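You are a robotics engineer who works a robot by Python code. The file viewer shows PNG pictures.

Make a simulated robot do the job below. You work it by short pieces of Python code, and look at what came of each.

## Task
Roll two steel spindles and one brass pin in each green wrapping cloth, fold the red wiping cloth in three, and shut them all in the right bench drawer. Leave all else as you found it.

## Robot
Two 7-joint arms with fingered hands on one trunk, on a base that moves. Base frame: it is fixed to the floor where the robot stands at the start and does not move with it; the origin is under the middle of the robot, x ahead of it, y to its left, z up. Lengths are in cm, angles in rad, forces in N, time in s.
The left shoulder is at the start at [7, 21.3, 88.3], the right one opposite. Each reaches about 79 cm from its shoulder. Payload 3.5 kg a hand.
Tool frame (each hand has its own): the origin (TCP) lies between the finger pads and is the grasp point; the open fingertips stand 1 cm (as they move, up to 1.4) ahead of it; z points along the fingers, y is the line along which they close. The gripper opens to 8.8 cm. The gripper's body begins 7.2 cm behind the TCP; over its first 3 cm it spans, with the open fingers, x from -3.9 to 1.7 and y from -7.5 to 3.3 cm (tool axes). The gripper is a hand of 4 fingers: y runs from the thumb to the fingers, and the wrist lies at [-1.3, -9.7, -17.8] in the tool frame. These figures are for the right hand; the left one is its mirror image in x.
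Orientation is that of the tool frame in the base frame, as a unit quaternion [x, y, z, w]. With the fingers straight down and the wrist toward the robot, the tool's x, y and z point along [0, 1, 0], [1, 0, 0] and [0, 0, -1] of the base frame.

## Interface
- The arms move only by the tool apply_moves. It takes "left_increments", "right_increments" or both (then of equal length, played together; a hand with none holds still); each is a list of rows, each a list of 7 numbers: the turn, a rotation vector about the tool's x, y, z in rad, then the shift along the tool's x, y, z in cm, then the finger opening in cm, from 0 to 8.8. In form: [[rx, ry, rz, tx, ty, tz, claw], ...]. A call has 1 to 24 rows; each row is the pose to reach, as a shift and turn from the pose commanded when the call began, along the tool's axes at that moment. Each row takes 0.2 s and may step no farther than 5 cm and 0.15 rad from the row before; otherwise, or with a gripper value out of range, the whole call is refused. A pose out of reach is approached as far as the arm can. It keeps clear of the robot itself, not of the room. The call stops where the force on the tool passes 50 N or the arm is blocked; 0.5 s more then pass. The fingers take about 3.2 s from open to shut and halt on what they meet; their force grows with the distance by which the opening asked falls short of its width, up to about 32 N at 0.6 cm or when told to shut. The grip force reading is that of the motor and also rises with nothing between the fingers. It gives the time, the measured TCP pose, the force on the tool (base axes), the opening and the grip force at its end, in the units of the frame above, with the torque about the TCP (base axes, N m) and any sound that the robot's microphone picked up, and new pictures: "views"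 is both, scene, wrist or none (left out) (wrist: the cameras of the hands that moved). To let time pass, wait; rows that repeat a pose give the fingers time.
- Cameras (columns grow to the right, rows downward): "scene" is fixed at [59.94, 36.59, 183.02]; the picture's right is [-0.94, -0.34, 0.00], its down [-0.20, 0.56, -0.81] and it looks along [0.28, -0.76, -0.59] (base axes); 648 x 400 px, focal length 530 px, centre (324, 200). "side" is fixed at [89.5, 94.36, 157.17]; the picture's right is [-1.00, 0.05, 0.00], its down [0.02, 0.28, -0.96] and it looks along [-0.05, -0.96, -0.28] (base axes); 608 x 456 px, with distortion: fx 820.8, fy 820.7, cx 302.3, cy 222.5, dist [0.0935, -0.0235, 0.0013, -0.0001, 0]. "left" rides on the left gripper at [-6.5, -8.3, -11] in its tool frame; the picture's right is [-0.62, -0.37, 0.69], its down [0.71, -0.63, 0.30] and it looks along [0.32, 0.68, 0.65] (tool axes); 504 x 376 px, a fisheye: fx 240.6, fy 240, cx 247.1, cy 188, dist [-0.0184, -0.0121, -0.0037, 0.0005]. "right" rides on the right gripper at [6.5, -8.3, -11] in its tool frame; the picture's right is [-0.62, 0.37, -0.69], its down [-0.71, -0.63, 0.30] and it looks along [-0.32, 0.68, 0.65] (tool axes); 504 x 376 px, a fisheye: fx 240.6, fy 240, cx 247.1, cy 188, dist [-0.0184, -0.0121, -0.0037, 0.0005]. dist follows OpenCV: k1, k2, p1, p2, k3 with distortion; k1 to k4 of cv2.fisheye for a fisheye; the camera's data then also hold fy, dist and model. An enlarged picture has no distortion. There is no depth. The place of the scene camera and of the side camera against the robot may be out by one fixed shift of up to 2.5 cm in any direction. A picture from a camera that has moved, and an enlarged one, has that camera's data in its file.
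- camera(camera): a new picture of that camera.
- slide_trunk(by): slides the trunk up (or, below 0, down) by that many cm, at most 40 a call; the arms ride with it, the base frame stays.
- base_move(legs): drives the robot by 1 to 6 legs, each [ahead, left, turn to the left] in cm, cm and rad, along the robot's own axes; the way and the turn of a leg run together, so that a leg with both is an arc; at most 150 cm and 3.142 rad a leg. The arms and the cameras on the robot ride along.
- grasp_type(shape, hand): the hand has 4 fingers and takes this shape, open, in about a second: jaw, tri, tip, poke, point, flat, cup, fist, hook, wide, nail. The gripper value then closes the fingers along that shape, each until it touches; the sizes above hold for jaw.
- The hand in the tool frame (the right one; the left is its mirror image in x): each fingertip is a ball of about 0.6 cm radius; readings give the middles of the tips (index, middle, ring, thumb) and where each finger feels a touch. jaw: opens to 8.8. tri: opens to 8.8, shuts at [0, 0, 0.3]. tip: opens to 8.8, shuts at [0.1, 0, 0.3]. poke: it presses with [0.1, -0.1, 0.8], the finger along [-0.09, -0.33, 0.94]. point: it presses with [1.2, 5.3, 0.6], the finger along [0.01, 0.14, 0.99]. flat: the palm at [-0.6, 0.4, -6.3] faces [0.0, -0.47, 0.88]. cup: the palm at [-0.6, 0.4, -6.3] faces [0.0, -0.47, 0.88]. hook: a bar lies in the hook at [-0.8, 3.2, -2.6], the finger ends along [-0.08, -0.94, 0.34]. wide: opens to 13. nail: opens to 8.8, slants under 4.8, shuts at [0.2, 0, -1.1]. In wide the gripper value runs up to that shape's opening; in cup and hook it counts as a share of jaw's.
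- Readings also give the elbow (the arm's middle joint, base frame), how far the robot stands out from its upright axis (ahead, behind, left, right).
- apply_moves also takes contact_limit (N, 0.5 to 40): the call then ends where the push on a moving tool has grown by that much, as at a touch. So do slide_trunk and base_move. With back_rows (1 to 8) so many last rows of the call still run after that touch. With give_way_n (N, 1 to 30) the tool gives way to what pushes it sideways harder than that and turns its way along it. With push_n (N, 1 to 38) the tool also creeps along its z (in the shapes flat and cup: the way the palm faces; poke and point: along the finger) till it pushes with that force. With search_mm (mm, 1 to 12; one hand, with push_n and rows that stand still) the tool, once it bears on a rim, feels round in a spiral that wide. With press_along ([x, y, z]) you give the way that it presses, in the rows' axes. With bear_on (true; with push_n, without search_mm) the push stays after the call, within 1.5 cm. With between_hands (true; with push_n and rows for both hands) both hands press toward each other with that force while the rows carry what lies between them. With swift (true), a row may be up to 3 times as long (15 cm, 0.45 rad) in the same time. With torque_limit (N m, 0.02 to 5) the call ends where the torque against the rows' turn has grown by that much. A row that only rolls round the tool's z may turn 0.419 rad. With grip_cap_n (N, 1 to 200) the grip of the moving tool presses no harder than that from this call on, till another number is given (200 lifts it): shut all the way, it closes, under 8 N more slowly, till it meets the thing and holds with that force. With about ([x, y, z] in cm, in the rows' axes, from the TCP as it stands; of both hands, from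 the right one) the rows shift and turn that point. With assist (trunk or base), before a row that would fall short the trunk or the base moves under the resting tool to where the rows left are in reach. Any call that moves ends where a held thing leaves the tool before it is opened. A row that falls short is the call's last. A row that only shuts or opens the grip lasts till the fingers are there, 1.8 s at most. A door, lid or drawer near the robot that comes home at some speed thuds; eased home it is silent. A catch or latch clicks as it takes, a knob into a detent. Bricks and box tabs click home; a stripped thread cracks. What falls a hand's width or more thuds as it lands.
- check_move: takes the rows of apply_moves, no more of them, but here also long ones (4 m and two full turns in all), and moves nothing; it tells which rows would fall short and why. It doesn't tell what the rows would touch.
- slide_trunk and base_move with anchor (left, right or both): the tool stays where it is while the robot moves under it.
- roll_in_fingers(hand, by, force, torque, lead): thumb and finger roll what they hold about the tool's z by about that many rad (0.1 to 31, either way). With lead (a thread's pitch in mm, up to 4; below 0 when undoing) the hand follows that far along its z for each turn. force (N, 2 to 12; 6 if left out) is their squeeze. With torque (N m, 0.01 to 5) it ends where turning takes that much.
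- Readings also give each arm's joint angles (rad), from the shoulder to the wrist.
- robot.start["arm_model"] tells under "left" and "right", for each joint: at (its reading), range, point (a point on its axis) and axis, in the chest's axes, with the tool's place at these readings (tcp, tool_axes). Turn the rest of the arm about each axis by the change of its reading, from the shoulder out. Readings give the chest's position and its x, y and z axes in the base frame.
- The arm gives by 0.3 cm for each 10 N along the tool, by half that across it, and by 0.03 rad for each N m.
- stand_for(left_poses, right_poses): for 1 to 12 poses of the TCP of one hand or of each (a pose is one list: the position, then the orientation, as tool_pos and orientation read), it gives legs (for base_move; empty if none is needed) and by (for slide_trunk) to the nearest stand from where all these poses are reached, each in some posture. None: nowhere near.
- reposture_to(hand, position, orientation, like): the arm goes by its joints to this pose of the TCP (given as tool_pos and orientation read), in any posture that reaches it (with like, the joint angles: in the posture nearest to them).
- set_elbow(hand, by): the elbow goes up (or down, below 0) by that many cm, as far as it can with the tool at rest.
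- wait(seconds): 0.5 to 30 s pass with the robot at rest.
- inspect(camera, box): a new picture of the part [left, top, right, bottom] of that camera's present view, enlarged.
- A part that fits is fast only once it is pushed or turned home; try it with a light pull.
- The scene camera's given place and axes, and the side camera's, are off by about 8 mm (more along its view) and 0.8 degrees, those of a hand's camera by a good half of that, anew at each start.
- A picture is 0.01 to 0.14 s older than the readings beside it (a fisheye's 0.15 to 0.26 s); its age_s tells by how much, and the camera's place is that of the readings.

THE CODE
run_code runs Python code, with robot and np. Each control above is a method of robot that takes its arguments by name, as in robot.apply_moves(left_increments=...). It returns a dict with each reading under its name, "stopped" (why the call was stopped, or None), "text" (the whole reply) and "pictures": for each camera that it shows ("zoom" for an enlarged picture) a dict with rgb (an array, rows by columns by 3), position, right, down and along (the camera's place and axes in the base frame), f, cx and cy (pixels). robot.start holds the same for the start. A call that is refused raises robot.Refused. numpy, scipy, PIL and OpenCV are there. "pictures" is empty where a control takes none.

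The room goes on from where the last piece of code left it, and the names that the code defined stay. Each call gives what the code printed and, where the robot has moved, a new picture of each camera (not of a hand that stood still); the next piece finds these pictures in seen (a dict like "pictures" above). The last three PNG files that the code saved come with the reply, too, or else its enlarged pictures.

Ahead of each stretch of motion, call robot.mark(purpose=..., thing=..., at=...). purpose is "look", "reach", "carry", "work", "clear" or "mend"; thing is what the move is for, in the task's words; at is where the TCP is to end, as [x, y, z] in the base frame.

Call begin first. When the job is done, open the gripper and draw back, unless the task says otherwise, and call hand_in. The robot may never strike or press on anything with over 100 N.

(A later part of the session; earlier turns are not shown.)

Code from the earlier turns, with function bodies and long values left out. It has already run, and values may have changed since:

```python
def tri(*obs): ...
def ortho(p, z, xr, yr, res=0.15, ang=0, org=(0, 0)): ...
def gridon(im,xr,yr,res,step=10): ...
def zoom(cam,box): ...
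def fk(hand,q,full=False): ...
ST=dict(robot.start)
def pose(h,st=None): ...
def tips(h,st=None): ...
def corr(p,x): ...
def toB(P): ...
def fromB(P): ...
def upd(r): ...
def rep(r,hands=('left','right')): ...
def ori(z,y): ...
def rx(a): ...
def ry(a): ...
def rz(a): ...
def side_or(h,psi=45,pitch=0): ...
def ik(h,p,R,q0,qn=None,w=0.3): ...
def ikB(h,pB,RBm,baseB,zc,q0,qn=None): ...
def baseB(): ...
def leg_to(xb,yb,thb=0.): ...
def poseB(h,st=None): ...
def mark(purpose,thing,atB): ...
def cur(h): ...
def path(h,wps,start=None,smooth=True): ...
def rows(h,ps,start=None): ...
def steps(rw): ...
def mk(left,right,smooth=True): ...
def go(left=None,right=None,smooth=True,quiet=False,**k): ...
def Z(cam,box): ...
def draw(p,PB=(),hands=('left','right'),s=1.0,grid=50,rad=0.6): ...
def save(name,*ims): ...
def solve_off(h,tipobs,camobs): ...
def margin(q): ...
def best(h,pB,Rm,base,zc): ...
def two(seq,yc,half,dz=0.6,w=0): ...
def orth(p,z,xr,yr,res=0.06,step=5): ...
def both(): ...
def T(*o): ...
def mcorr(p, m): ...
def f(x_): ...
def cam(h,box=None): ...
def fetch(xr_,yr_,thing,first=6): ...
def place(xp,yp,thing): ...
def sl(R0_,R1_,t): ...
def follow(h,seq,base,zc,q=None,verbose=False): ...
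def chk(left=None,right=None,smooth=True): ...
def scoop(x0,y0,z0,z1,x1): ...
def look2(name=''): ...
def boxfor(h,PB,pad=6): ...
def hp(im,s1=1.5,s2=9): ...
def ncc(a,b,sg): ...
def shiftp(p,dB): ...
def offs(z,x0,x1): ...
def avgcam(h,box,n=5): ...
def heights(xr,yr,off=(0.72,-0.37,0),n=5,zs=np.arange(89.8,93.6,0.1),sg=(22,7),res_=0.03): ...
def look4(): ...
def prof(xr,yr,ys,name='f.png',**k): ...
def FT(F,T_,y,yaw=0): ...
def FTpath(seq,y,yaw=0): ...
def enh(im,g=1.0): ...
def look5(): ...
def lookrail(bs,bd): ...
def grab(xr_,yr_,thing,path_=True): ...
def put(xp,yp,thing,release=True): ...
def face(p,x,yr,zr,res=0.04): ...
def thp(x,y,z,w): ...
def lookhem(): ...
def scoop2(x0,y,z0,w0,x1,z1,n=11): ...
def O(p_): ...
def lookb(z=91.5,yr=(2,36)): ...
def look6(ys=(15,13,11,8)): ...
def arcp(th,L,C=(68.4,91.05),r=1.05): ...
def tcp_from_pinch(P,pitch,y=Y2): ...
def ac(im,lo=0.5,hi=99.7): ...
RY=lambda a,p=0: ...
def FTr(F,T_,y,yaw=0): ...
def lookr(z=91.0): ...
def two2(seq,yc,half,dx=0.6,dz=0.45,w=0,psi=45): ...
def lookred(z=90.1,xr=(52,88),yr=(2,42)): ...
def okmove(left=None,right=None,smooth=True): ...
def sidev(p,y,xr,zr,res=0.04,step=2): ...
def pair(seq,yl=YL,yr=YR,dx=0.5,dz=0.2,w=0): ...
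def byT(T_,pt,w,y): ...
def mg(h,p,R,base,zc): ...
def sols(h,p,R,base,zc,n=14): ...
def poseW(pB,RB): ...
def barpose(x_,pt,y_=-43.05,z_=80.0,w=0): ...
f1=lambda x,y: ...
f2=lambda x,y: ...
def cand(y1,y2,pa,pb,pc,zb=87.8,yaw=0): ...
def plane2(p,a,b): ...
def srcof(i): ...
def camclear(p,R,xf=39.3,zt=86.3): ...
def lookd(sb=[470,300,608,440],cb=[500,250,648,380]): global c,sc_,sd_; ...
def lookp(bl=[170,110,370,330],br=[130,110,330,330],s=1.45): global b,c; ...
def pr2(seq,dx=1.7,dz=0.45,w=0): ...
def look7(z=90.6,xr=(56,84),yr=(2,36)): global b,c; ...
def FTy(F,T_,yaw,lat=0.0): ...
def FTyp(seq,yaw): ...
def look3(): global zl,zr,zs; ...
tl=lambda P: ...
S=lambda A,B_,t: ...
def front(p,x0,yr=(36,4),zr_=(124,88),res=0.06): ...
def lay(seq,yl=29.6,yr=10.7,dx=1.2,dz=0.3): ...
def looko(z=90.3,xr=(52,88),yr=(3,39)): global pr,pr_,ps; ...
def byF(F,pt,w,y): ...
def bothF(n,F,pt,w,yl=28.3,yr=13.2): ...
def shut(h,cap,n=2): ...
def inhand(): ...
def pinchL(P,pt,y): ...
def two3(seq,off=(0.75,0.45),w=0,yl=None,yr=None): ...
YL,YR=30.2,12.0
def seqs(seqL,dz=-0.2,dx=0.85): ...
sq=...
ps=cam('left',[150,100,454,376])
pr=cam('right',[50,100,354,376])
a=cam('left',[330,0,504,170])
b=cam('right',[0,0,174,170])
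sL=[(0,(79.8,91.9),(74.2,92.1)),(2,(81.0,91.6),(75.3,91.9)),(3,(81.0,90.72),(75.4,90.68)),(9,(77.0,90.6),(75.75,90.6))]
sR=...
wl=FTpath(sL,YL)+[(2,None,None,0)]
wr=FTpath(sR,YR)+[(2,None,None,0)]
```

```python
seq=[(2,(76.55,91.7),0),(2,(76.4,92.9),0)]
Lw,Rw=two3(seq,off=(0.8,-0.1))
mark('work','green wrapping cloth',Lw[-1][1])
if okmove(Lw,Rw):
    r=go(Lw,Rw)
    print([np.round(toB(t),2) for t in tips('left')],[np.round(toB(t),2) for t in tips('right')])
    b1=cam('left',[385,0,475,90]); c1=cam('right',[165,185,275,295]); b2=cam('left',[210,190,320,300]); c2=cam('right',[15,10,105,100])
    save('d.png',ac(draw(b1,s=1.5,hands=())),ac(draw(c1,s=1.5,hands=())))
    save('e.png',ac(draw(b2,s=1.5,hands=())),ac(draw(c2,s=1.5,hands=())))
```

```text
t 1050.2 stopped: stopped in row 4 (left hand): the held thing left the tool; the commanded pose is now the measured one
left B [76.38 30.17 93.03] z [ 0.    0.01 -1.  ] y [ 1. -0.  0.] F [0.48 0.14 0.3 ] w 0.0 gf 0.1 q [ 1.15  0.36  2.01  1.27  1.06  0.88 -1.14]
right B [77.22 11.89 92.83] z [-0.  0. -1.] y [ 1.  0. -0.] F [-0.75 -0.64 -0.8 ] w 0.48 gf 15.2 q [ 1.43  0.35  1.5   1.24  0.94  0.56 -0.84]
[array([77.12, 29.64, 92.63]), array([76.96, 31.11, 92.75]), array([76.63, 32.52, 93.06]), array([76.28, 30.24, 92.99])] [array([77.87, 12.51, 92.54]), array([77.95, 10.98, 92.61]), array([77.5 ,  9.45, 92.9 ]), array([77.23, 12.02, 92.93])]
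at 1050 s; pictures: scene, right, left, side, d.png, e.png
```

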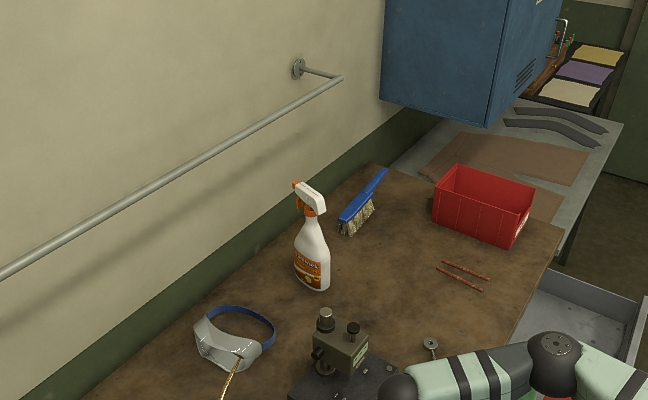

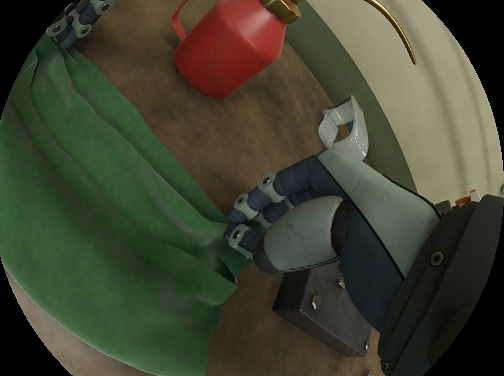

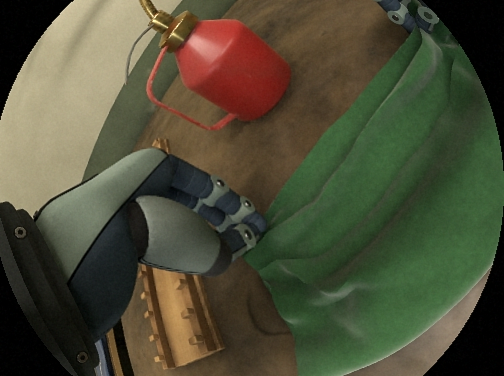

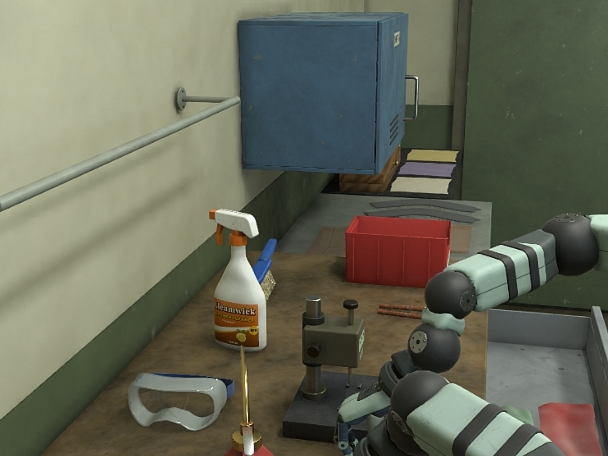

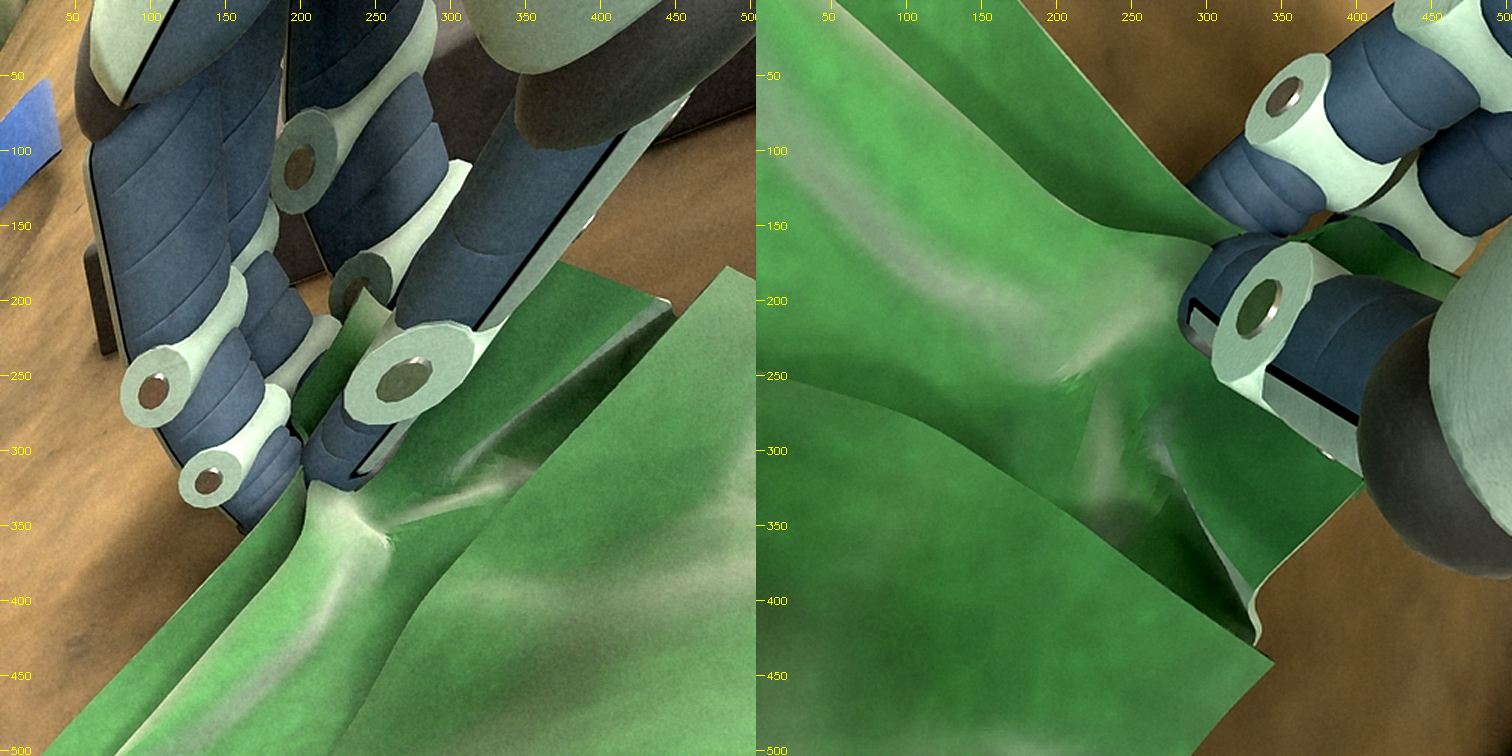

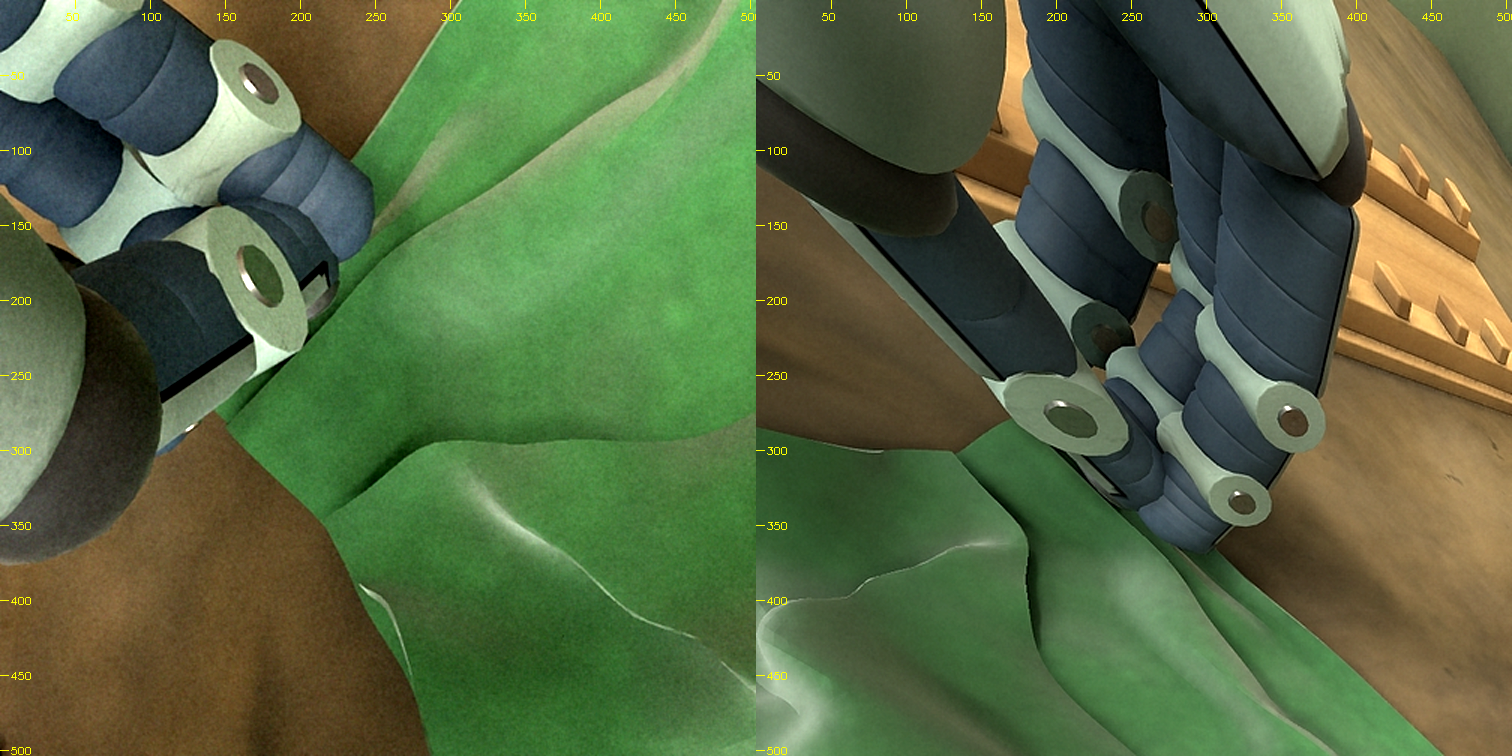

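```python
CR=(69.9,91.0)
wr=[]
for th,L,pt in[(24,8.6,0),(33,9.2,0),(43,9.6,0),(53,9.8,0),(63,9.8,-1),(72,9.8,-2),(80,9.8,-3),(86,9.8,-4)]:
    P=arcp(th,L,CR); wr.append((1,)+pinchL(P,pt,12.0)+(0,)); print(th,np.round(wr[-1][1],2))
wl=[(3,(76.8,30.3,97.0),O(2),4.4),(5,(76.0,30.5,100.5),O(6),4.4)]
chk(wl,wr,False)
mark('work','green wrapping cloth',wr[-1][1])
if okmove(wl,wr,False):
    r=go(wl,wr,smooth=False)
    ps=cam('left'); pr=cam('right')
    save('d.png',draw(ps,s=1.6,hands=()),draw(pr,s=1.6,hands=()))
```

```text
24 [77.78 12.   93.66]
33 [77.68 12.   95.1 ]
43 [77.06 12.   96.54]
53 [76.05 12.   97.72]
63 [74.76 12.   98.53]
72 [73.51 12.   99.04]
80 [72.37 12.   99.32]
86 [71.5  12.   99.43]
{'left_increments': (8, (1.33, 0.014)), 'right_increments': (8, (1.57, 0.017))} ['every row is in reach']
t 1052.4 stopped: None
left B [ 76.03  30.55 100.52] z [-0.11  0.   -0.99] y [ 0.99 -0.   -0.11] F [ 0.34 -0.11  0.  ] w 4.28 gf 0.0 q [ 1.39  0.31  1.98  1.18  1.39  0.68 -0.91]
right B [71.5  11.98 99.48] z [ 0.07  0.   -1.  ] y [1.   0.   0.07] F [-0.7 -0.1 -0.6] w 0.37 gf 15.1 q [ 1.54  0.47  1.55  1.68  1.23  0.69 -0.49]
at 1052 s; pictures: scene, right, left, side, d.png
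```

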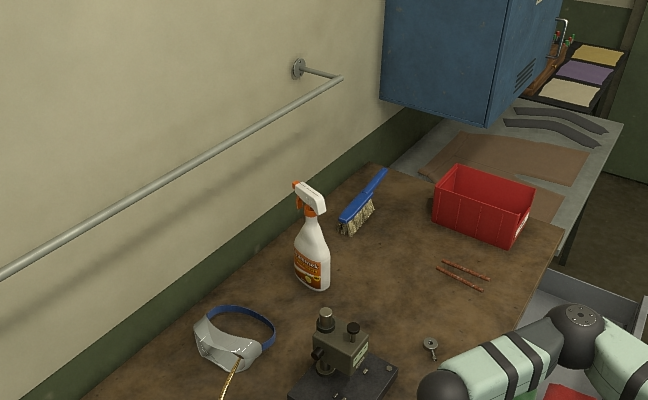

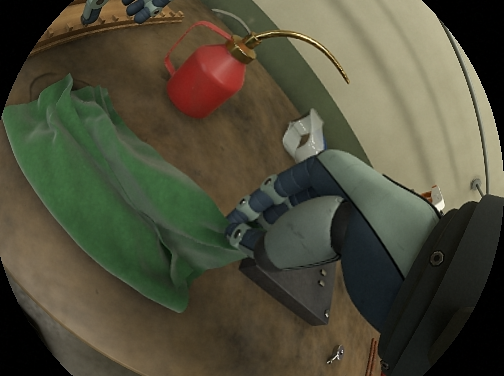

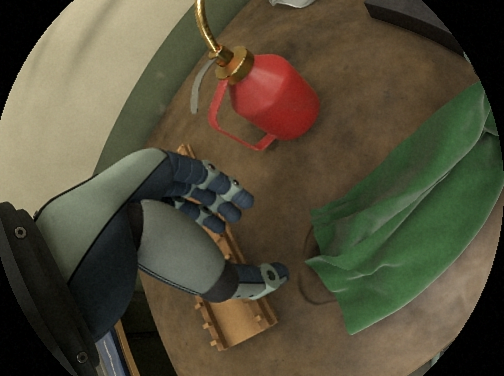

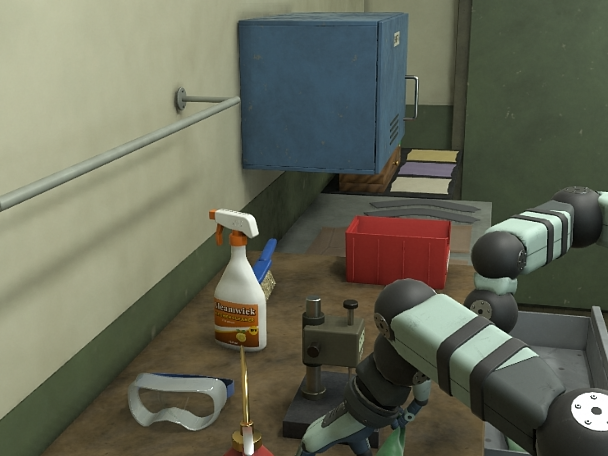

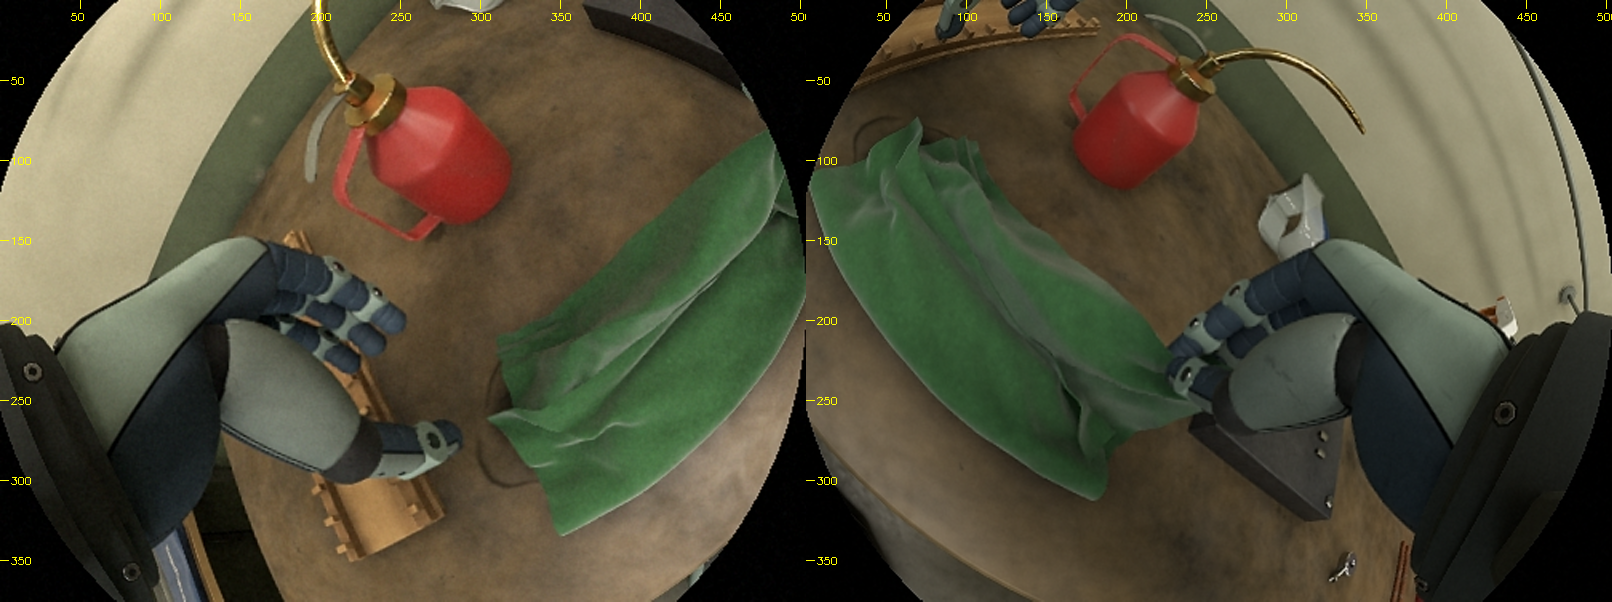

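```python
zl=cam('left',[290,150,430,290]); zr=cam('right',[40,60,180,200])
save('d.png',ac(draw(zl,s=1.6,hands=())),ac(draw(zr,s=1.6,hands=())))
save('e.png',ac(orth(ps,90.3,(62,84),(14,38),0.035,1)),ac(orth(pr,90.2,(62,84),(14,38),0.035,1)))
print(toB(ps['position']),toB(pr['position']))
```

```text
[ 69.19  24.22 111.97] [ 62.41  18.45 109.83]
at 1052 s; pictures: d.png, e.png
```

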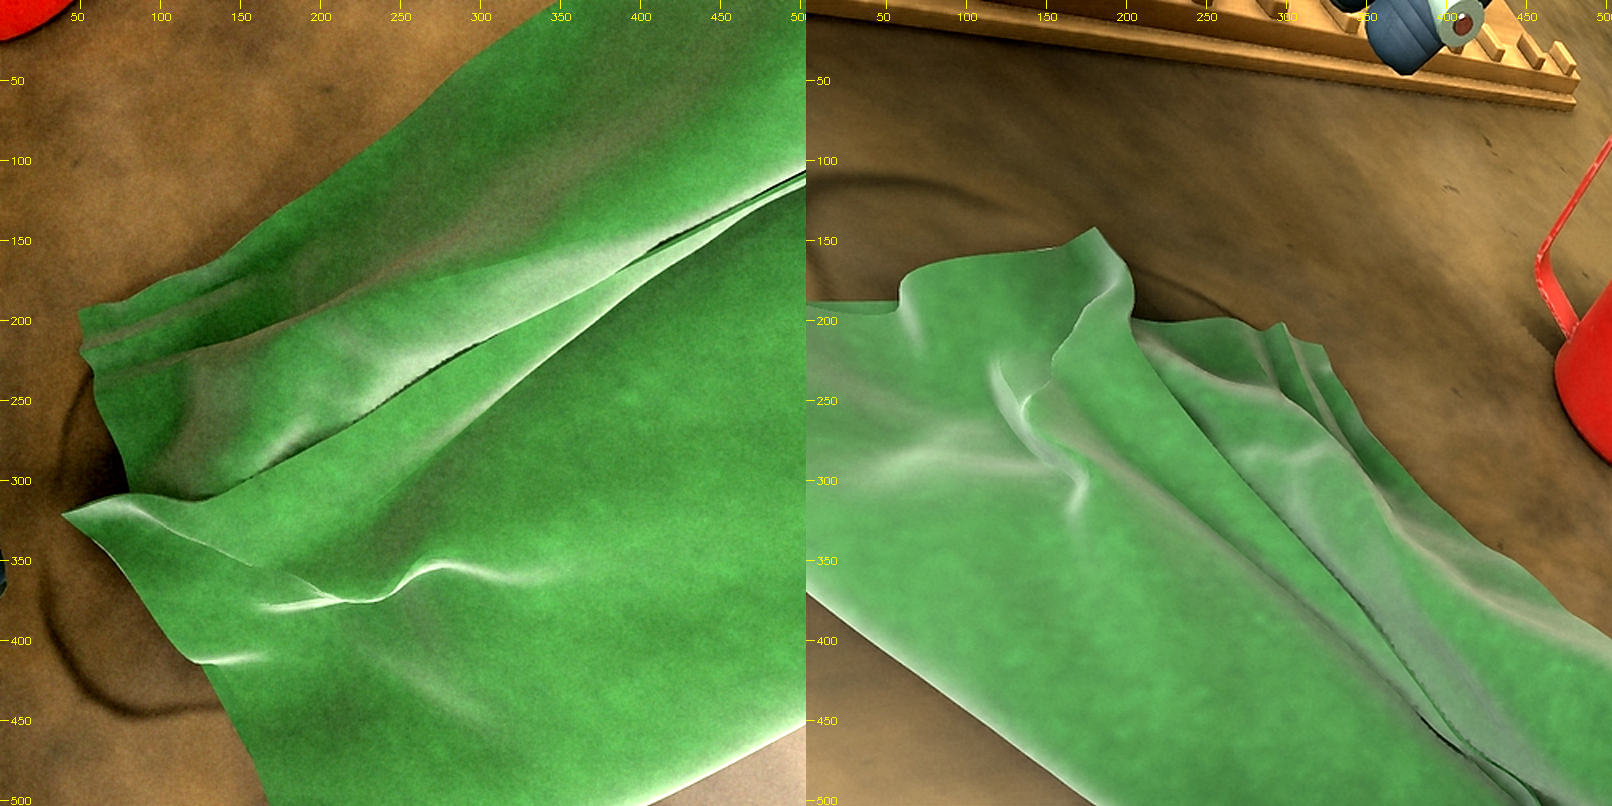

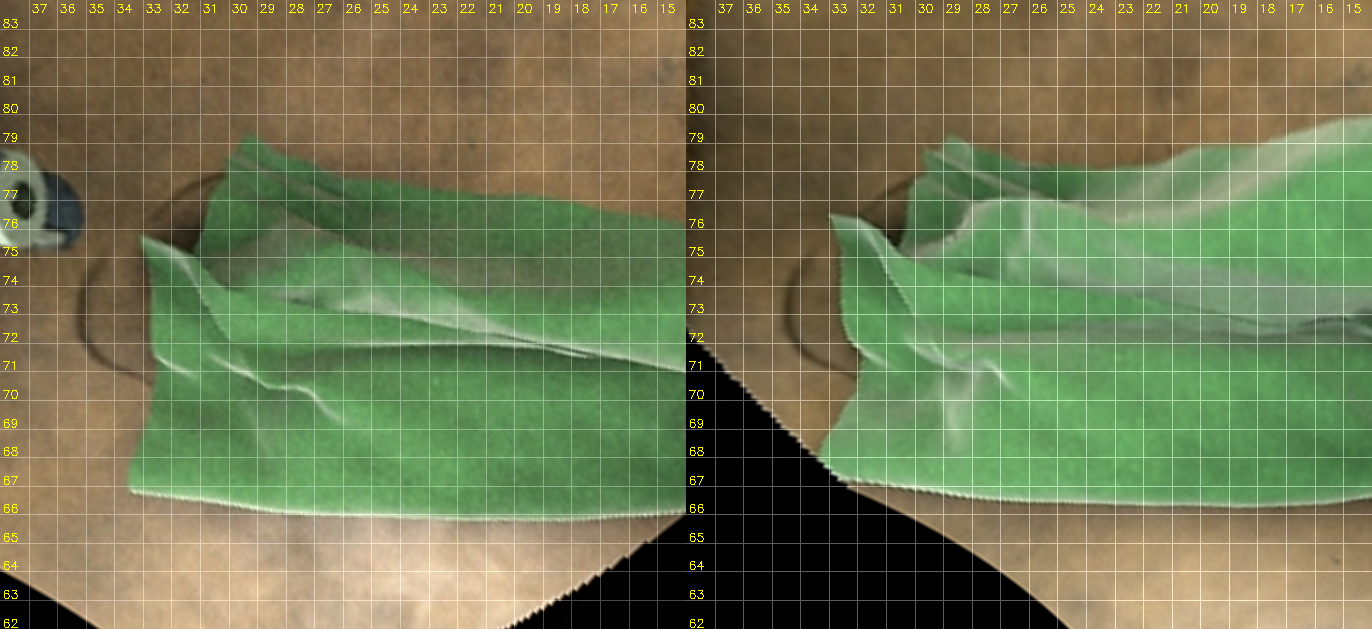

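```python
def FTl(F,T_,P0,yaw):
    p,R,w=FT(F,T_,0,0); u=np.array([np.cos(np.radians(yaw)),np.sin(np.radians(yaw))])
    return np.array([P0[0]+p[0]*u[0],P0[1]+p[0]*u[1],p[2]]),rz(yaw)@R,w
def FTlpath(seq,P0,yaw):
    out=[]; F0,T0=[np.array(v,float) for v in seq[0][1:]]
    for n,F,T_ in seq[1:]:
        for k in range(1,n+1):
            out.append((1,)+FTl(F0+(np.array(F)-F0)*k/n,T0+(np.array(T_)-T0)*k/n,P0,yaw))
        F0,T0=np.array(F,float),np.array(T_,float)
    return out
def camdist(wl,wr,smooth=True):
    L=path('left',wl,smooth=smooth) if wl else None; R_=path('right',wr,smooth=smooth) if wr else None
    n=len(L or R_); L=L or [cur('left')]*n; R_=R_ or [cur('right')]*n
    return np.round([np.linalg.norm(l[0]+l[1]@np.array([-6.5,-8.3,-11])-r_[0]-r_[1]@np.array([6.5,-8.3,-11])) for l,r_ in zip(L,R_)],1)
P0=(76.6,22.9); YW=-15
a=FTl((2.8,94.6),(-5.0,96.6),P0,YW); b=FTl((2.8,91.3),(-5.0,93.5),P0,YW)
print(a,b)
wl=[(6,a[0]+np.array([0,0.8,0]),a[1],a[2]),(4,)+b]
pR=cur('right')[0]
wr=[(6,pR,RY(25,-4),0),(4,None,None,0)]
chk(wl,wr); print(camdist(wl,wr))
```

```text
(array([75.6 , 23.17, 95.84]), array([[ 0.26,  0.94, -0.24],
       [ 0.97, -0.25,  0.06],
       [ 0.  , -0.25, -0.97]]), 6.802328855678958) (array([75.6 , 23.17, 92.64]), array([[ 0.26,  0.93, -0.26],
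       [ 0.97, -0.25,  0.07],
       [ 0.  , -0.27, -0.96]]), 6.854319835741924)
{'left_increments': (10, (1.76, 0.05)), 'right_increments': (10, (0.0, 0.072))} ['every row is in reach']
[ 8.7  8.5  8.6  8.8  9.2  9.7  9.8  9.9 10.1 10.5]
at 1052 s; pictures: scene, side
```

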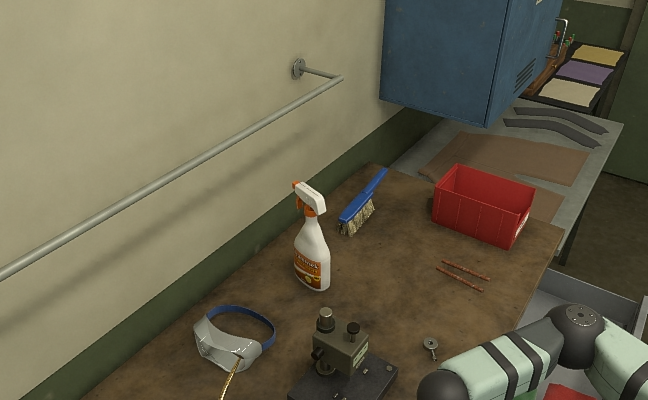

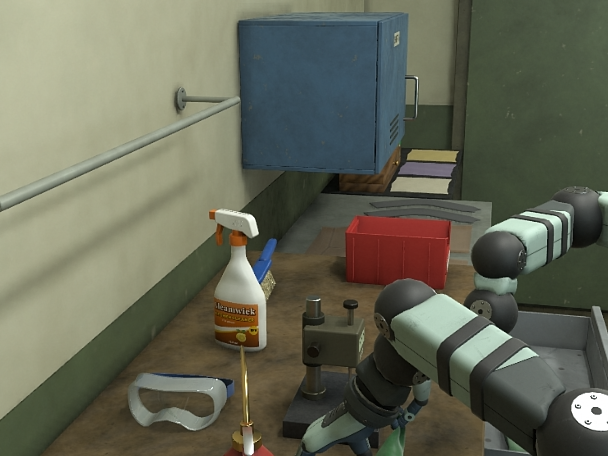

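```python
mark('reach','green wrapping cloth',b[0])
r=go(wl,wr)
print([np.round(toB(t),2) for t in tips('left')])
ps=cam('left'); pr=cam('right')
zl=cam('left',[170,110,390,330]); zr=cam('right',[90,30,270,230])
save('d.png',ac(draw(zl,s=1.6,hands=())),ac(draw(zr,s=1.6,hands=())))
save('e.png',ac(orth(ps,90.3,(66,86),(14,36),0.03,1)),ac(orth(pr,90.2,(66,86),(14,36),0.03,1)))
print(toB(ps['position']),toB(pr['position']))
```

```text
t 1055.6 stopped: None
left B [75.69 23.09 92.65] z [-0.26  0.07 -0.96] y [ 0.93 -0.25 -0.27] F [ 0.15 -0.16  0.2 ] w 6.94 gf 0.0 q [ 1.41  0.    1.7   0.65  1.15  0.32 -1.29]
right B [71.48 12.08 99.37] z [ 0.06  0.03 -1.  ] y [0.91 0.42 0.07] F [-0.38 -0.11 -0.7 ] w 0.37 gf 15.0 q [ 1.51  0.63  1.55  1.7   0.89  0.44 -1.1 ]
[array([79.23, 21.63, 91.23]), array([79.52, 22.97, 91.28]), array([80.08, 24.24, 91.46]), array([71.74, 24.18, 93.56])]
[ 69.25  18.26 105.09] [ 60.52  14.2  109.75]
at 1056 s; pictures: scene, right, left, side, d.png, e.png
```

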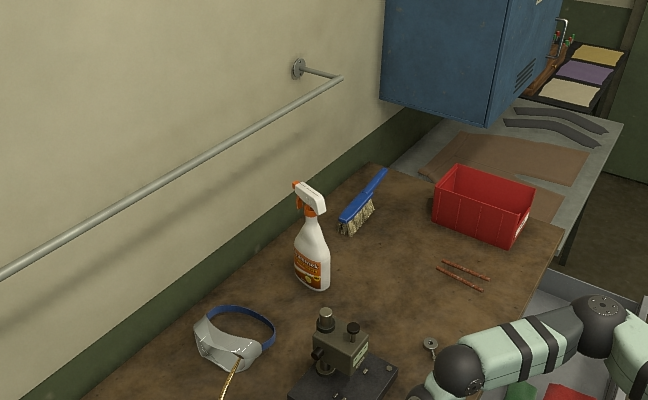

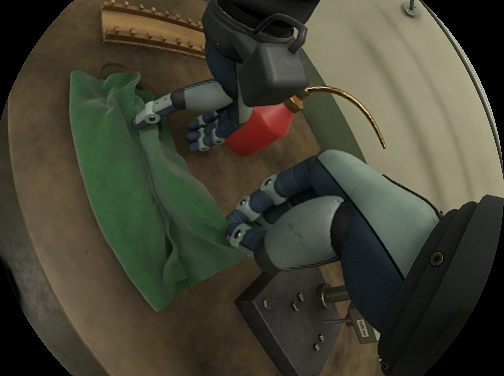

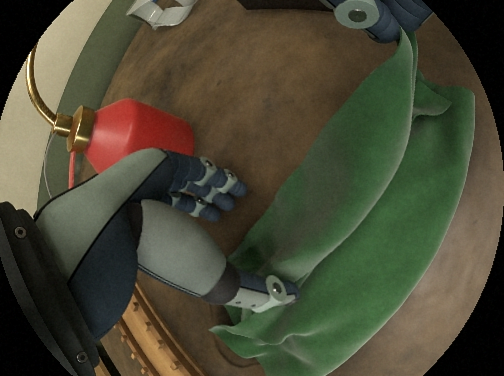

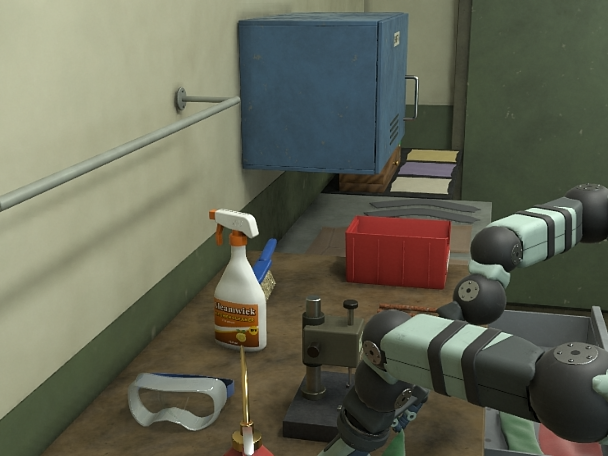

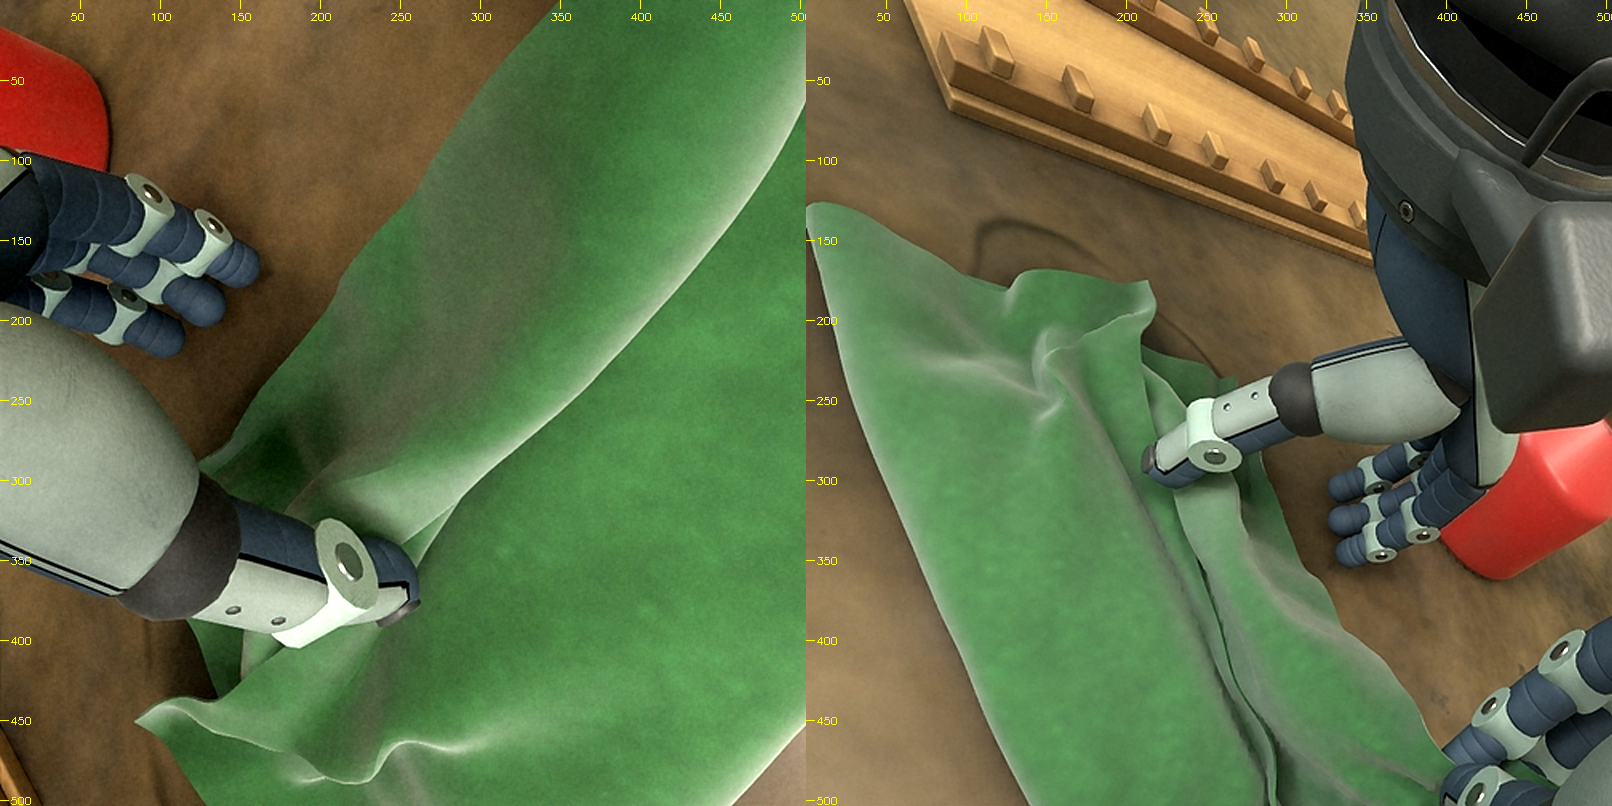

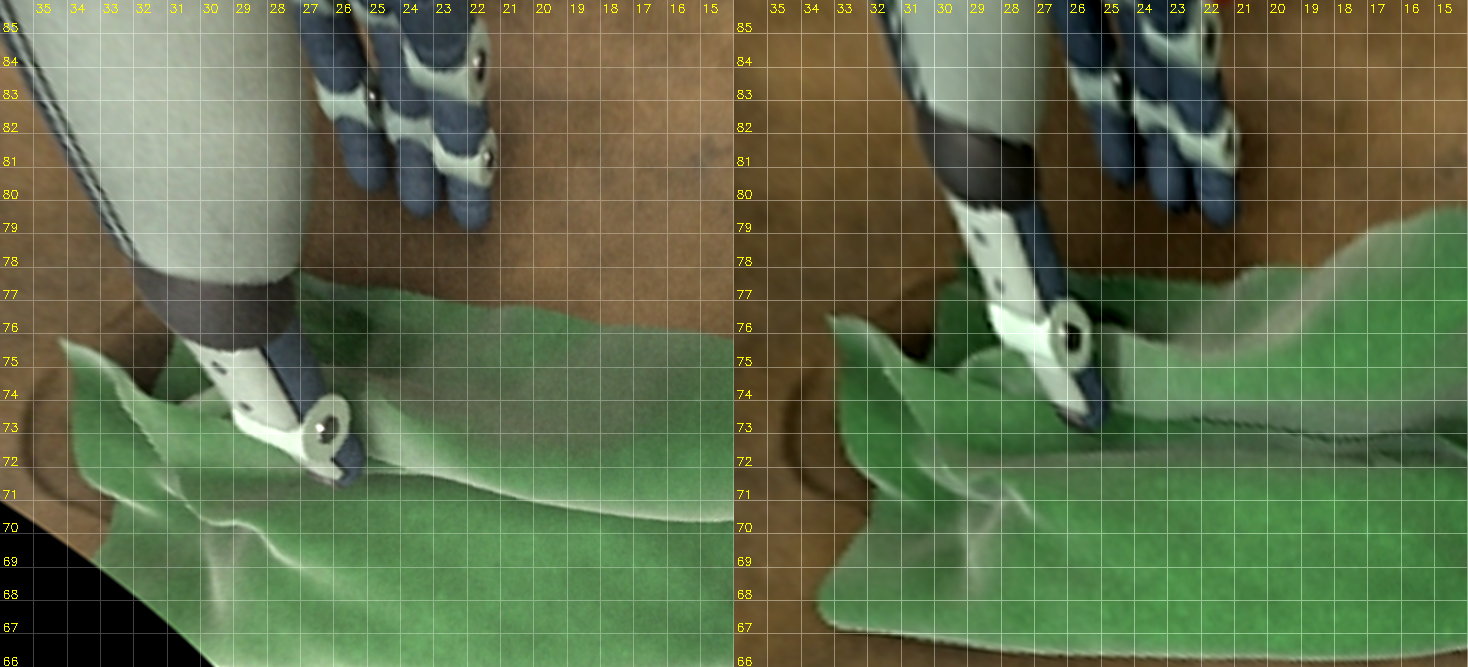

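```python
P0=(76.4,22.1)
wl=[(2,)+FTl((2.0,90.92),(-5.4,93.5),P0,YW)]+FTlpath([(0,(2.0,90.92),(-5.4,93.5)),(4,(-1.6,90.92),(-7.4,93.4)),(2,(-1.7,92.3),(-6.8,94.4)),(2,(-1.4,93.9),(-5.6,95.5))],P0,YW)
chk(wl,None,False); print(camdist(wl,None,False))
mark('work','green wrapping cloth',wl[-1][1])
if okmove(wl,None,False):
    r=go(wl,None,smooth=False)
    print([np.round(toB(t),2) for t in tips('left')])
    ps=cam('left'); pr=cam('right')
    zl=cam('left',[170,110,390,330]); zr=cam('right',[90,30,270,230])
    save('d.png',ac(draw(zl,s=1.6,hands=())),ac(draw(zr,s=1.6,hands=())))
```

```text
{'left_increments': (10, (0.77, 0.033))} ['every row is in reach']
[10.2 10.   9.6  9.3  8.9  8.6  8.4  8.2  8.1  8.1]
t 1058.1 stopped: None
left B [73.03 23.02 94.97] z [-0.34  0.09 -0.93] y [ 0.9  -0.24 -0.36] F [ 0.36  0.21 -0.3 ] w 3.2 gf 0.0 q [ 1.46 -0.01  1.72  0.69  1.31  0.3  -1.2 ]
[array([74.73, 22.11, 93.95]), array([75.18, 23.37, 93.82]), array([75.53, 24.79, 94.32]), array([71.26, 23.4 , 95.47])]
at 1058 s; pictures: scene, left, side, d.png
```

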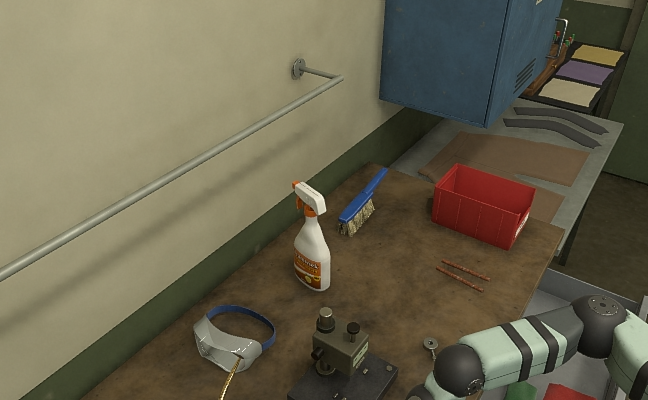

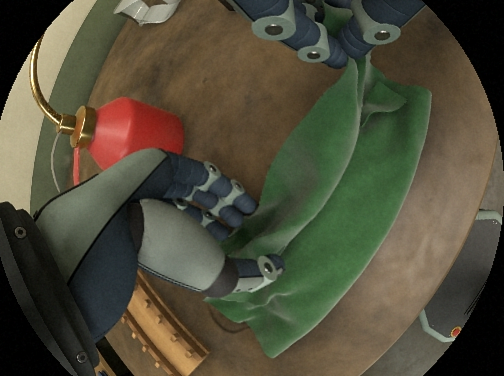

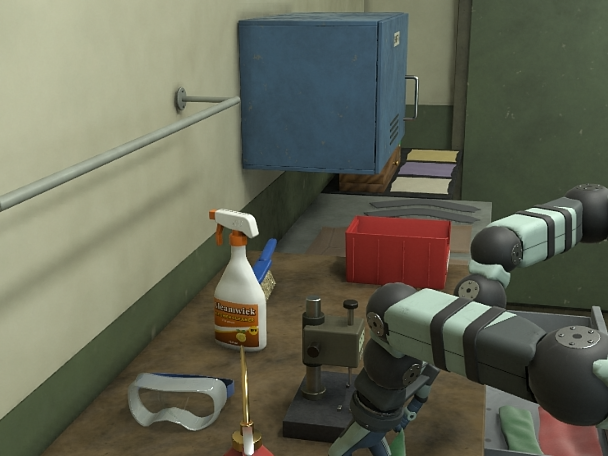

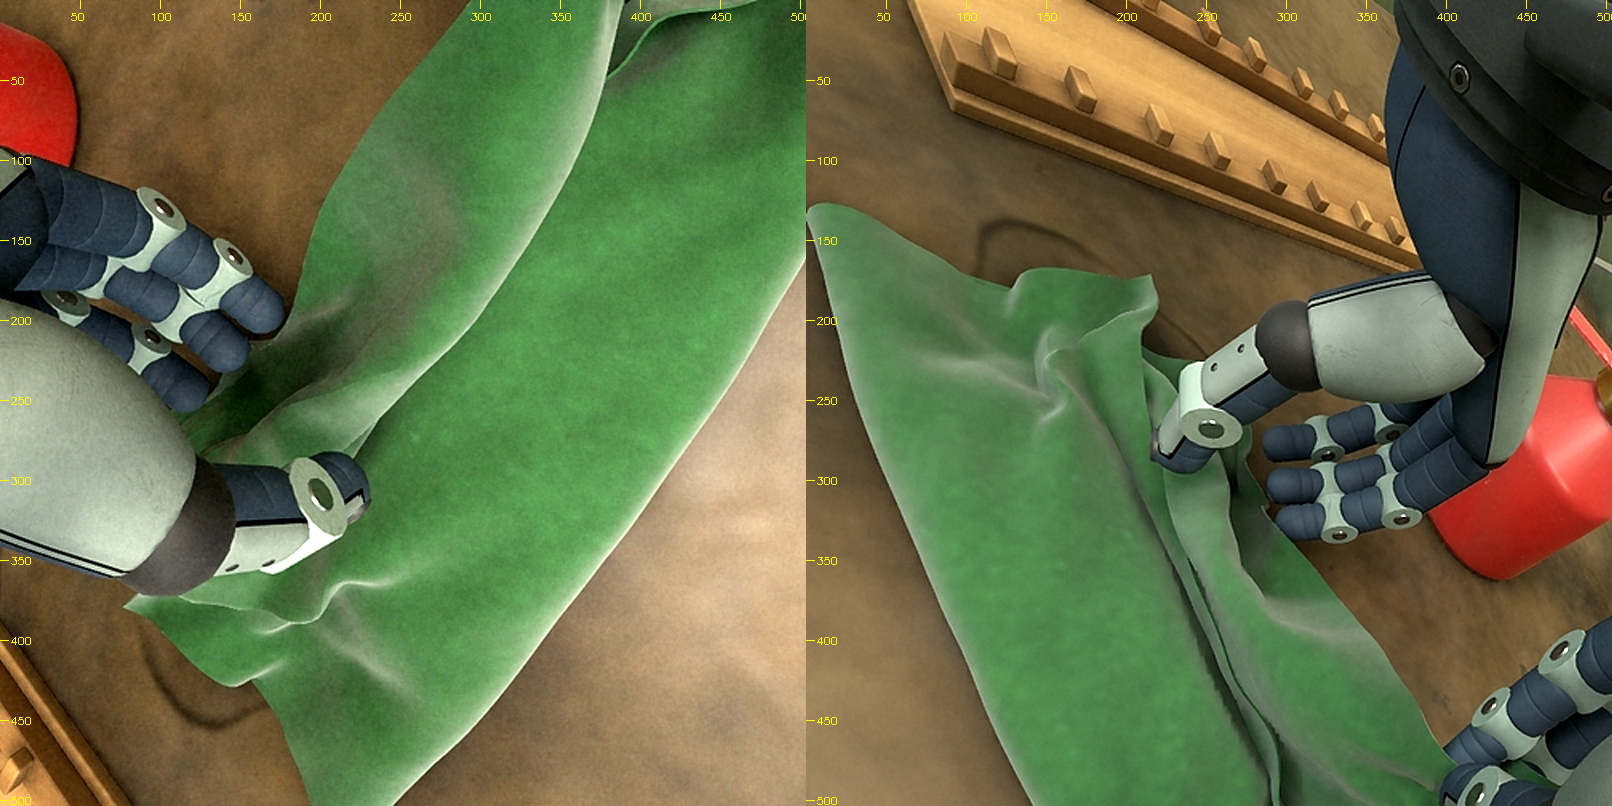

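```python
zl=cam('left',[210,150,330,270]); zr=cam('right',[130,90,220,190])
save('d.png',ac(draw(zl,s=1.6,hands=())),ac(draw(zr,s=1.6,hands=())))
save('e.png',ac(orth(ps,92.3,(66,82),(12,34),0.03,1)),ac(orth(pr,92.2,(66,82),(12,34),0.03,1)))
print(toB(ps['position']),toB(pr['position']))
```

```text
[ 67.83  17.83 107.75] [ 60.52  14.17 109.75]
at 1058 s; pictures: d.png, e.png
```

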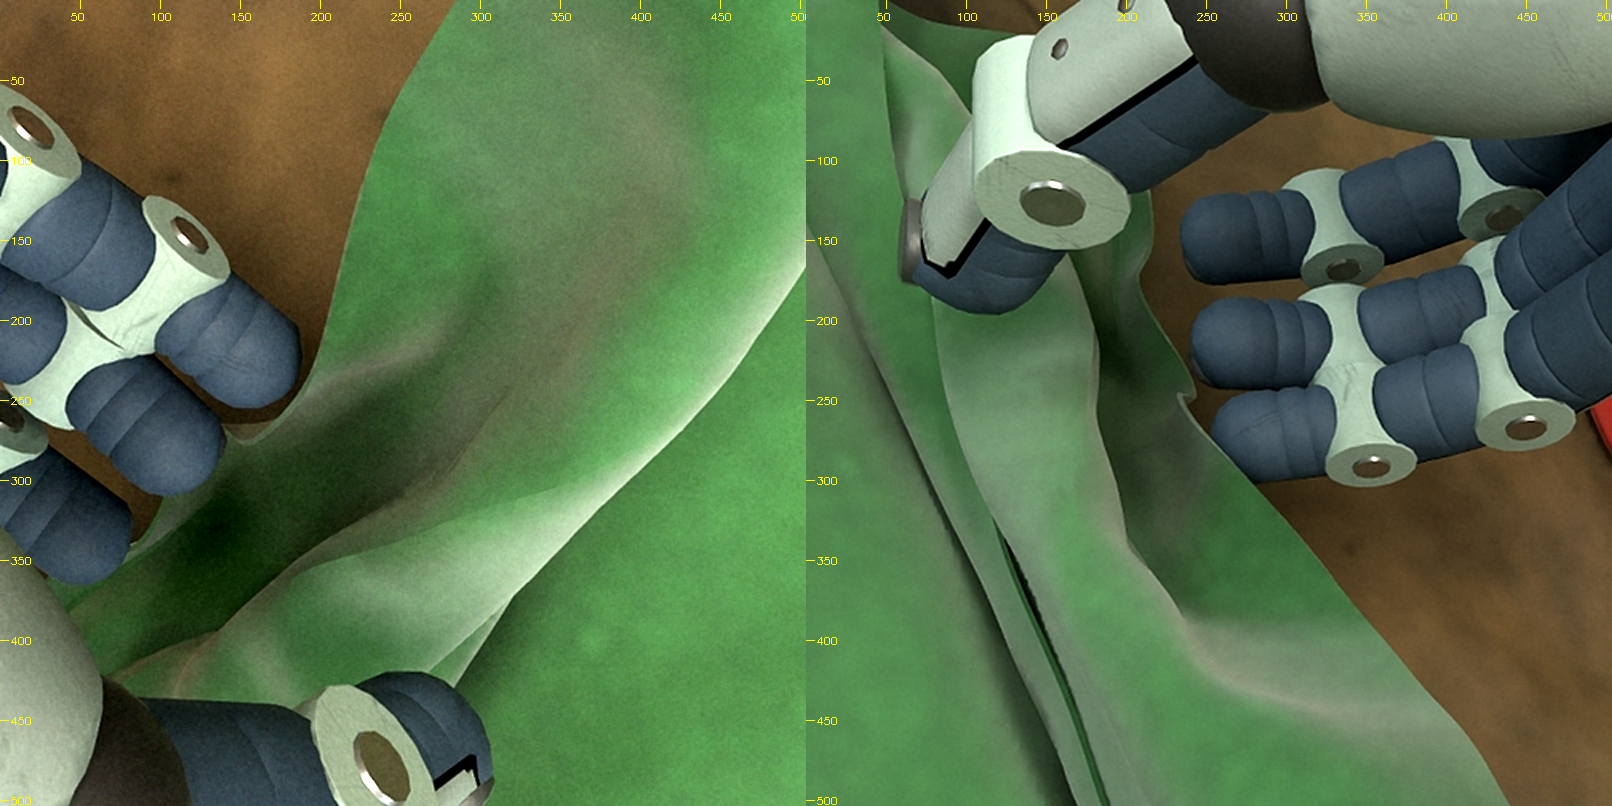

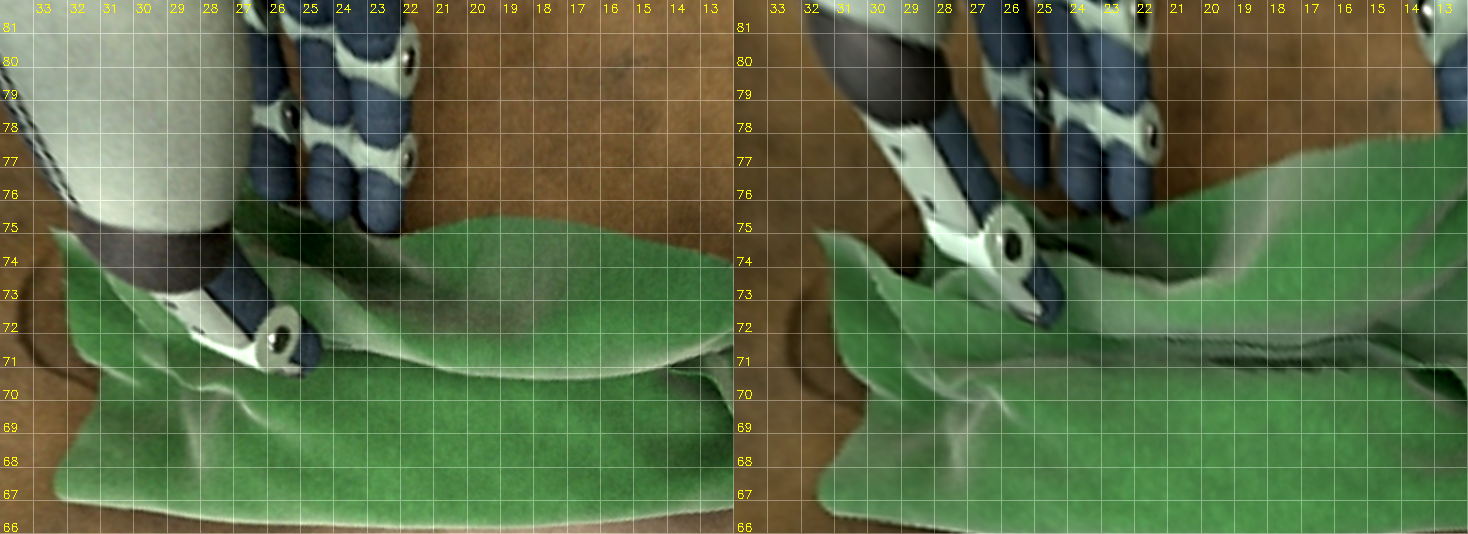

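```python
wl=FTlpath([(0,(-1.4,93.9),(-5.6,95.5)),(2,(-1.5,93.2),(-6.6,94.3)),(2,(-1.6,92.55),(-6.6,93.15)),(7,(-2.3,93.05),(-3.55,93.3))],P0,YW)+[(2,None,None,0)]
chk(wl,None,False); print(camdist(wl,None,False))
mark('work','green wrapping cloth',wl[-2][1])
if okmove(wl,None,False):
    r=go(wl,None,smooth=False,grip_cap_n=15)
    if ST['left_grip_force']<10: r=upd(robot.wait(seconds=0.6)); rep(r)
    print([np.round(toB(t),2) for t in tips('left')])
    ps=cam('left'); pr=cam('right')
    zl=cam('left',[190,150,350,310]); zr=cam('right',[120,80,240,210])
    save('d.png',ac(draw(zl,s=1.6,hands=())),ac(draw(zr,s=1.6,hands=())))
```

```text
{'left_increments': (13, (0.55, 0.083))} ['every row is in reach']
[7.4 7.1 7.2 7.5 7.5 7.5 7.5 7.6 7.7 7.7 7.9 7.9 7.9]
t 1061.2 stopped: None
left B [73.55 22.79 93.39] z [-0.19  0.05 -0.98] y [ 0.95 -0.25 -0.2 ] F [ 0.19  0.06 -0.2 ] w 0.0 gf 12.3 q [ 1.37  0.15  1.75  1.03  1.18  0.47 -1.11]
[array([73.54, 22.22, 93.07]), array([73.78, 23.66, 92.83]), array([74.1 , 25.02, 93.39]), array([72.78, 23.04, 93.25])]
at 1062 s; pictures: scene, left, side, d.png
```

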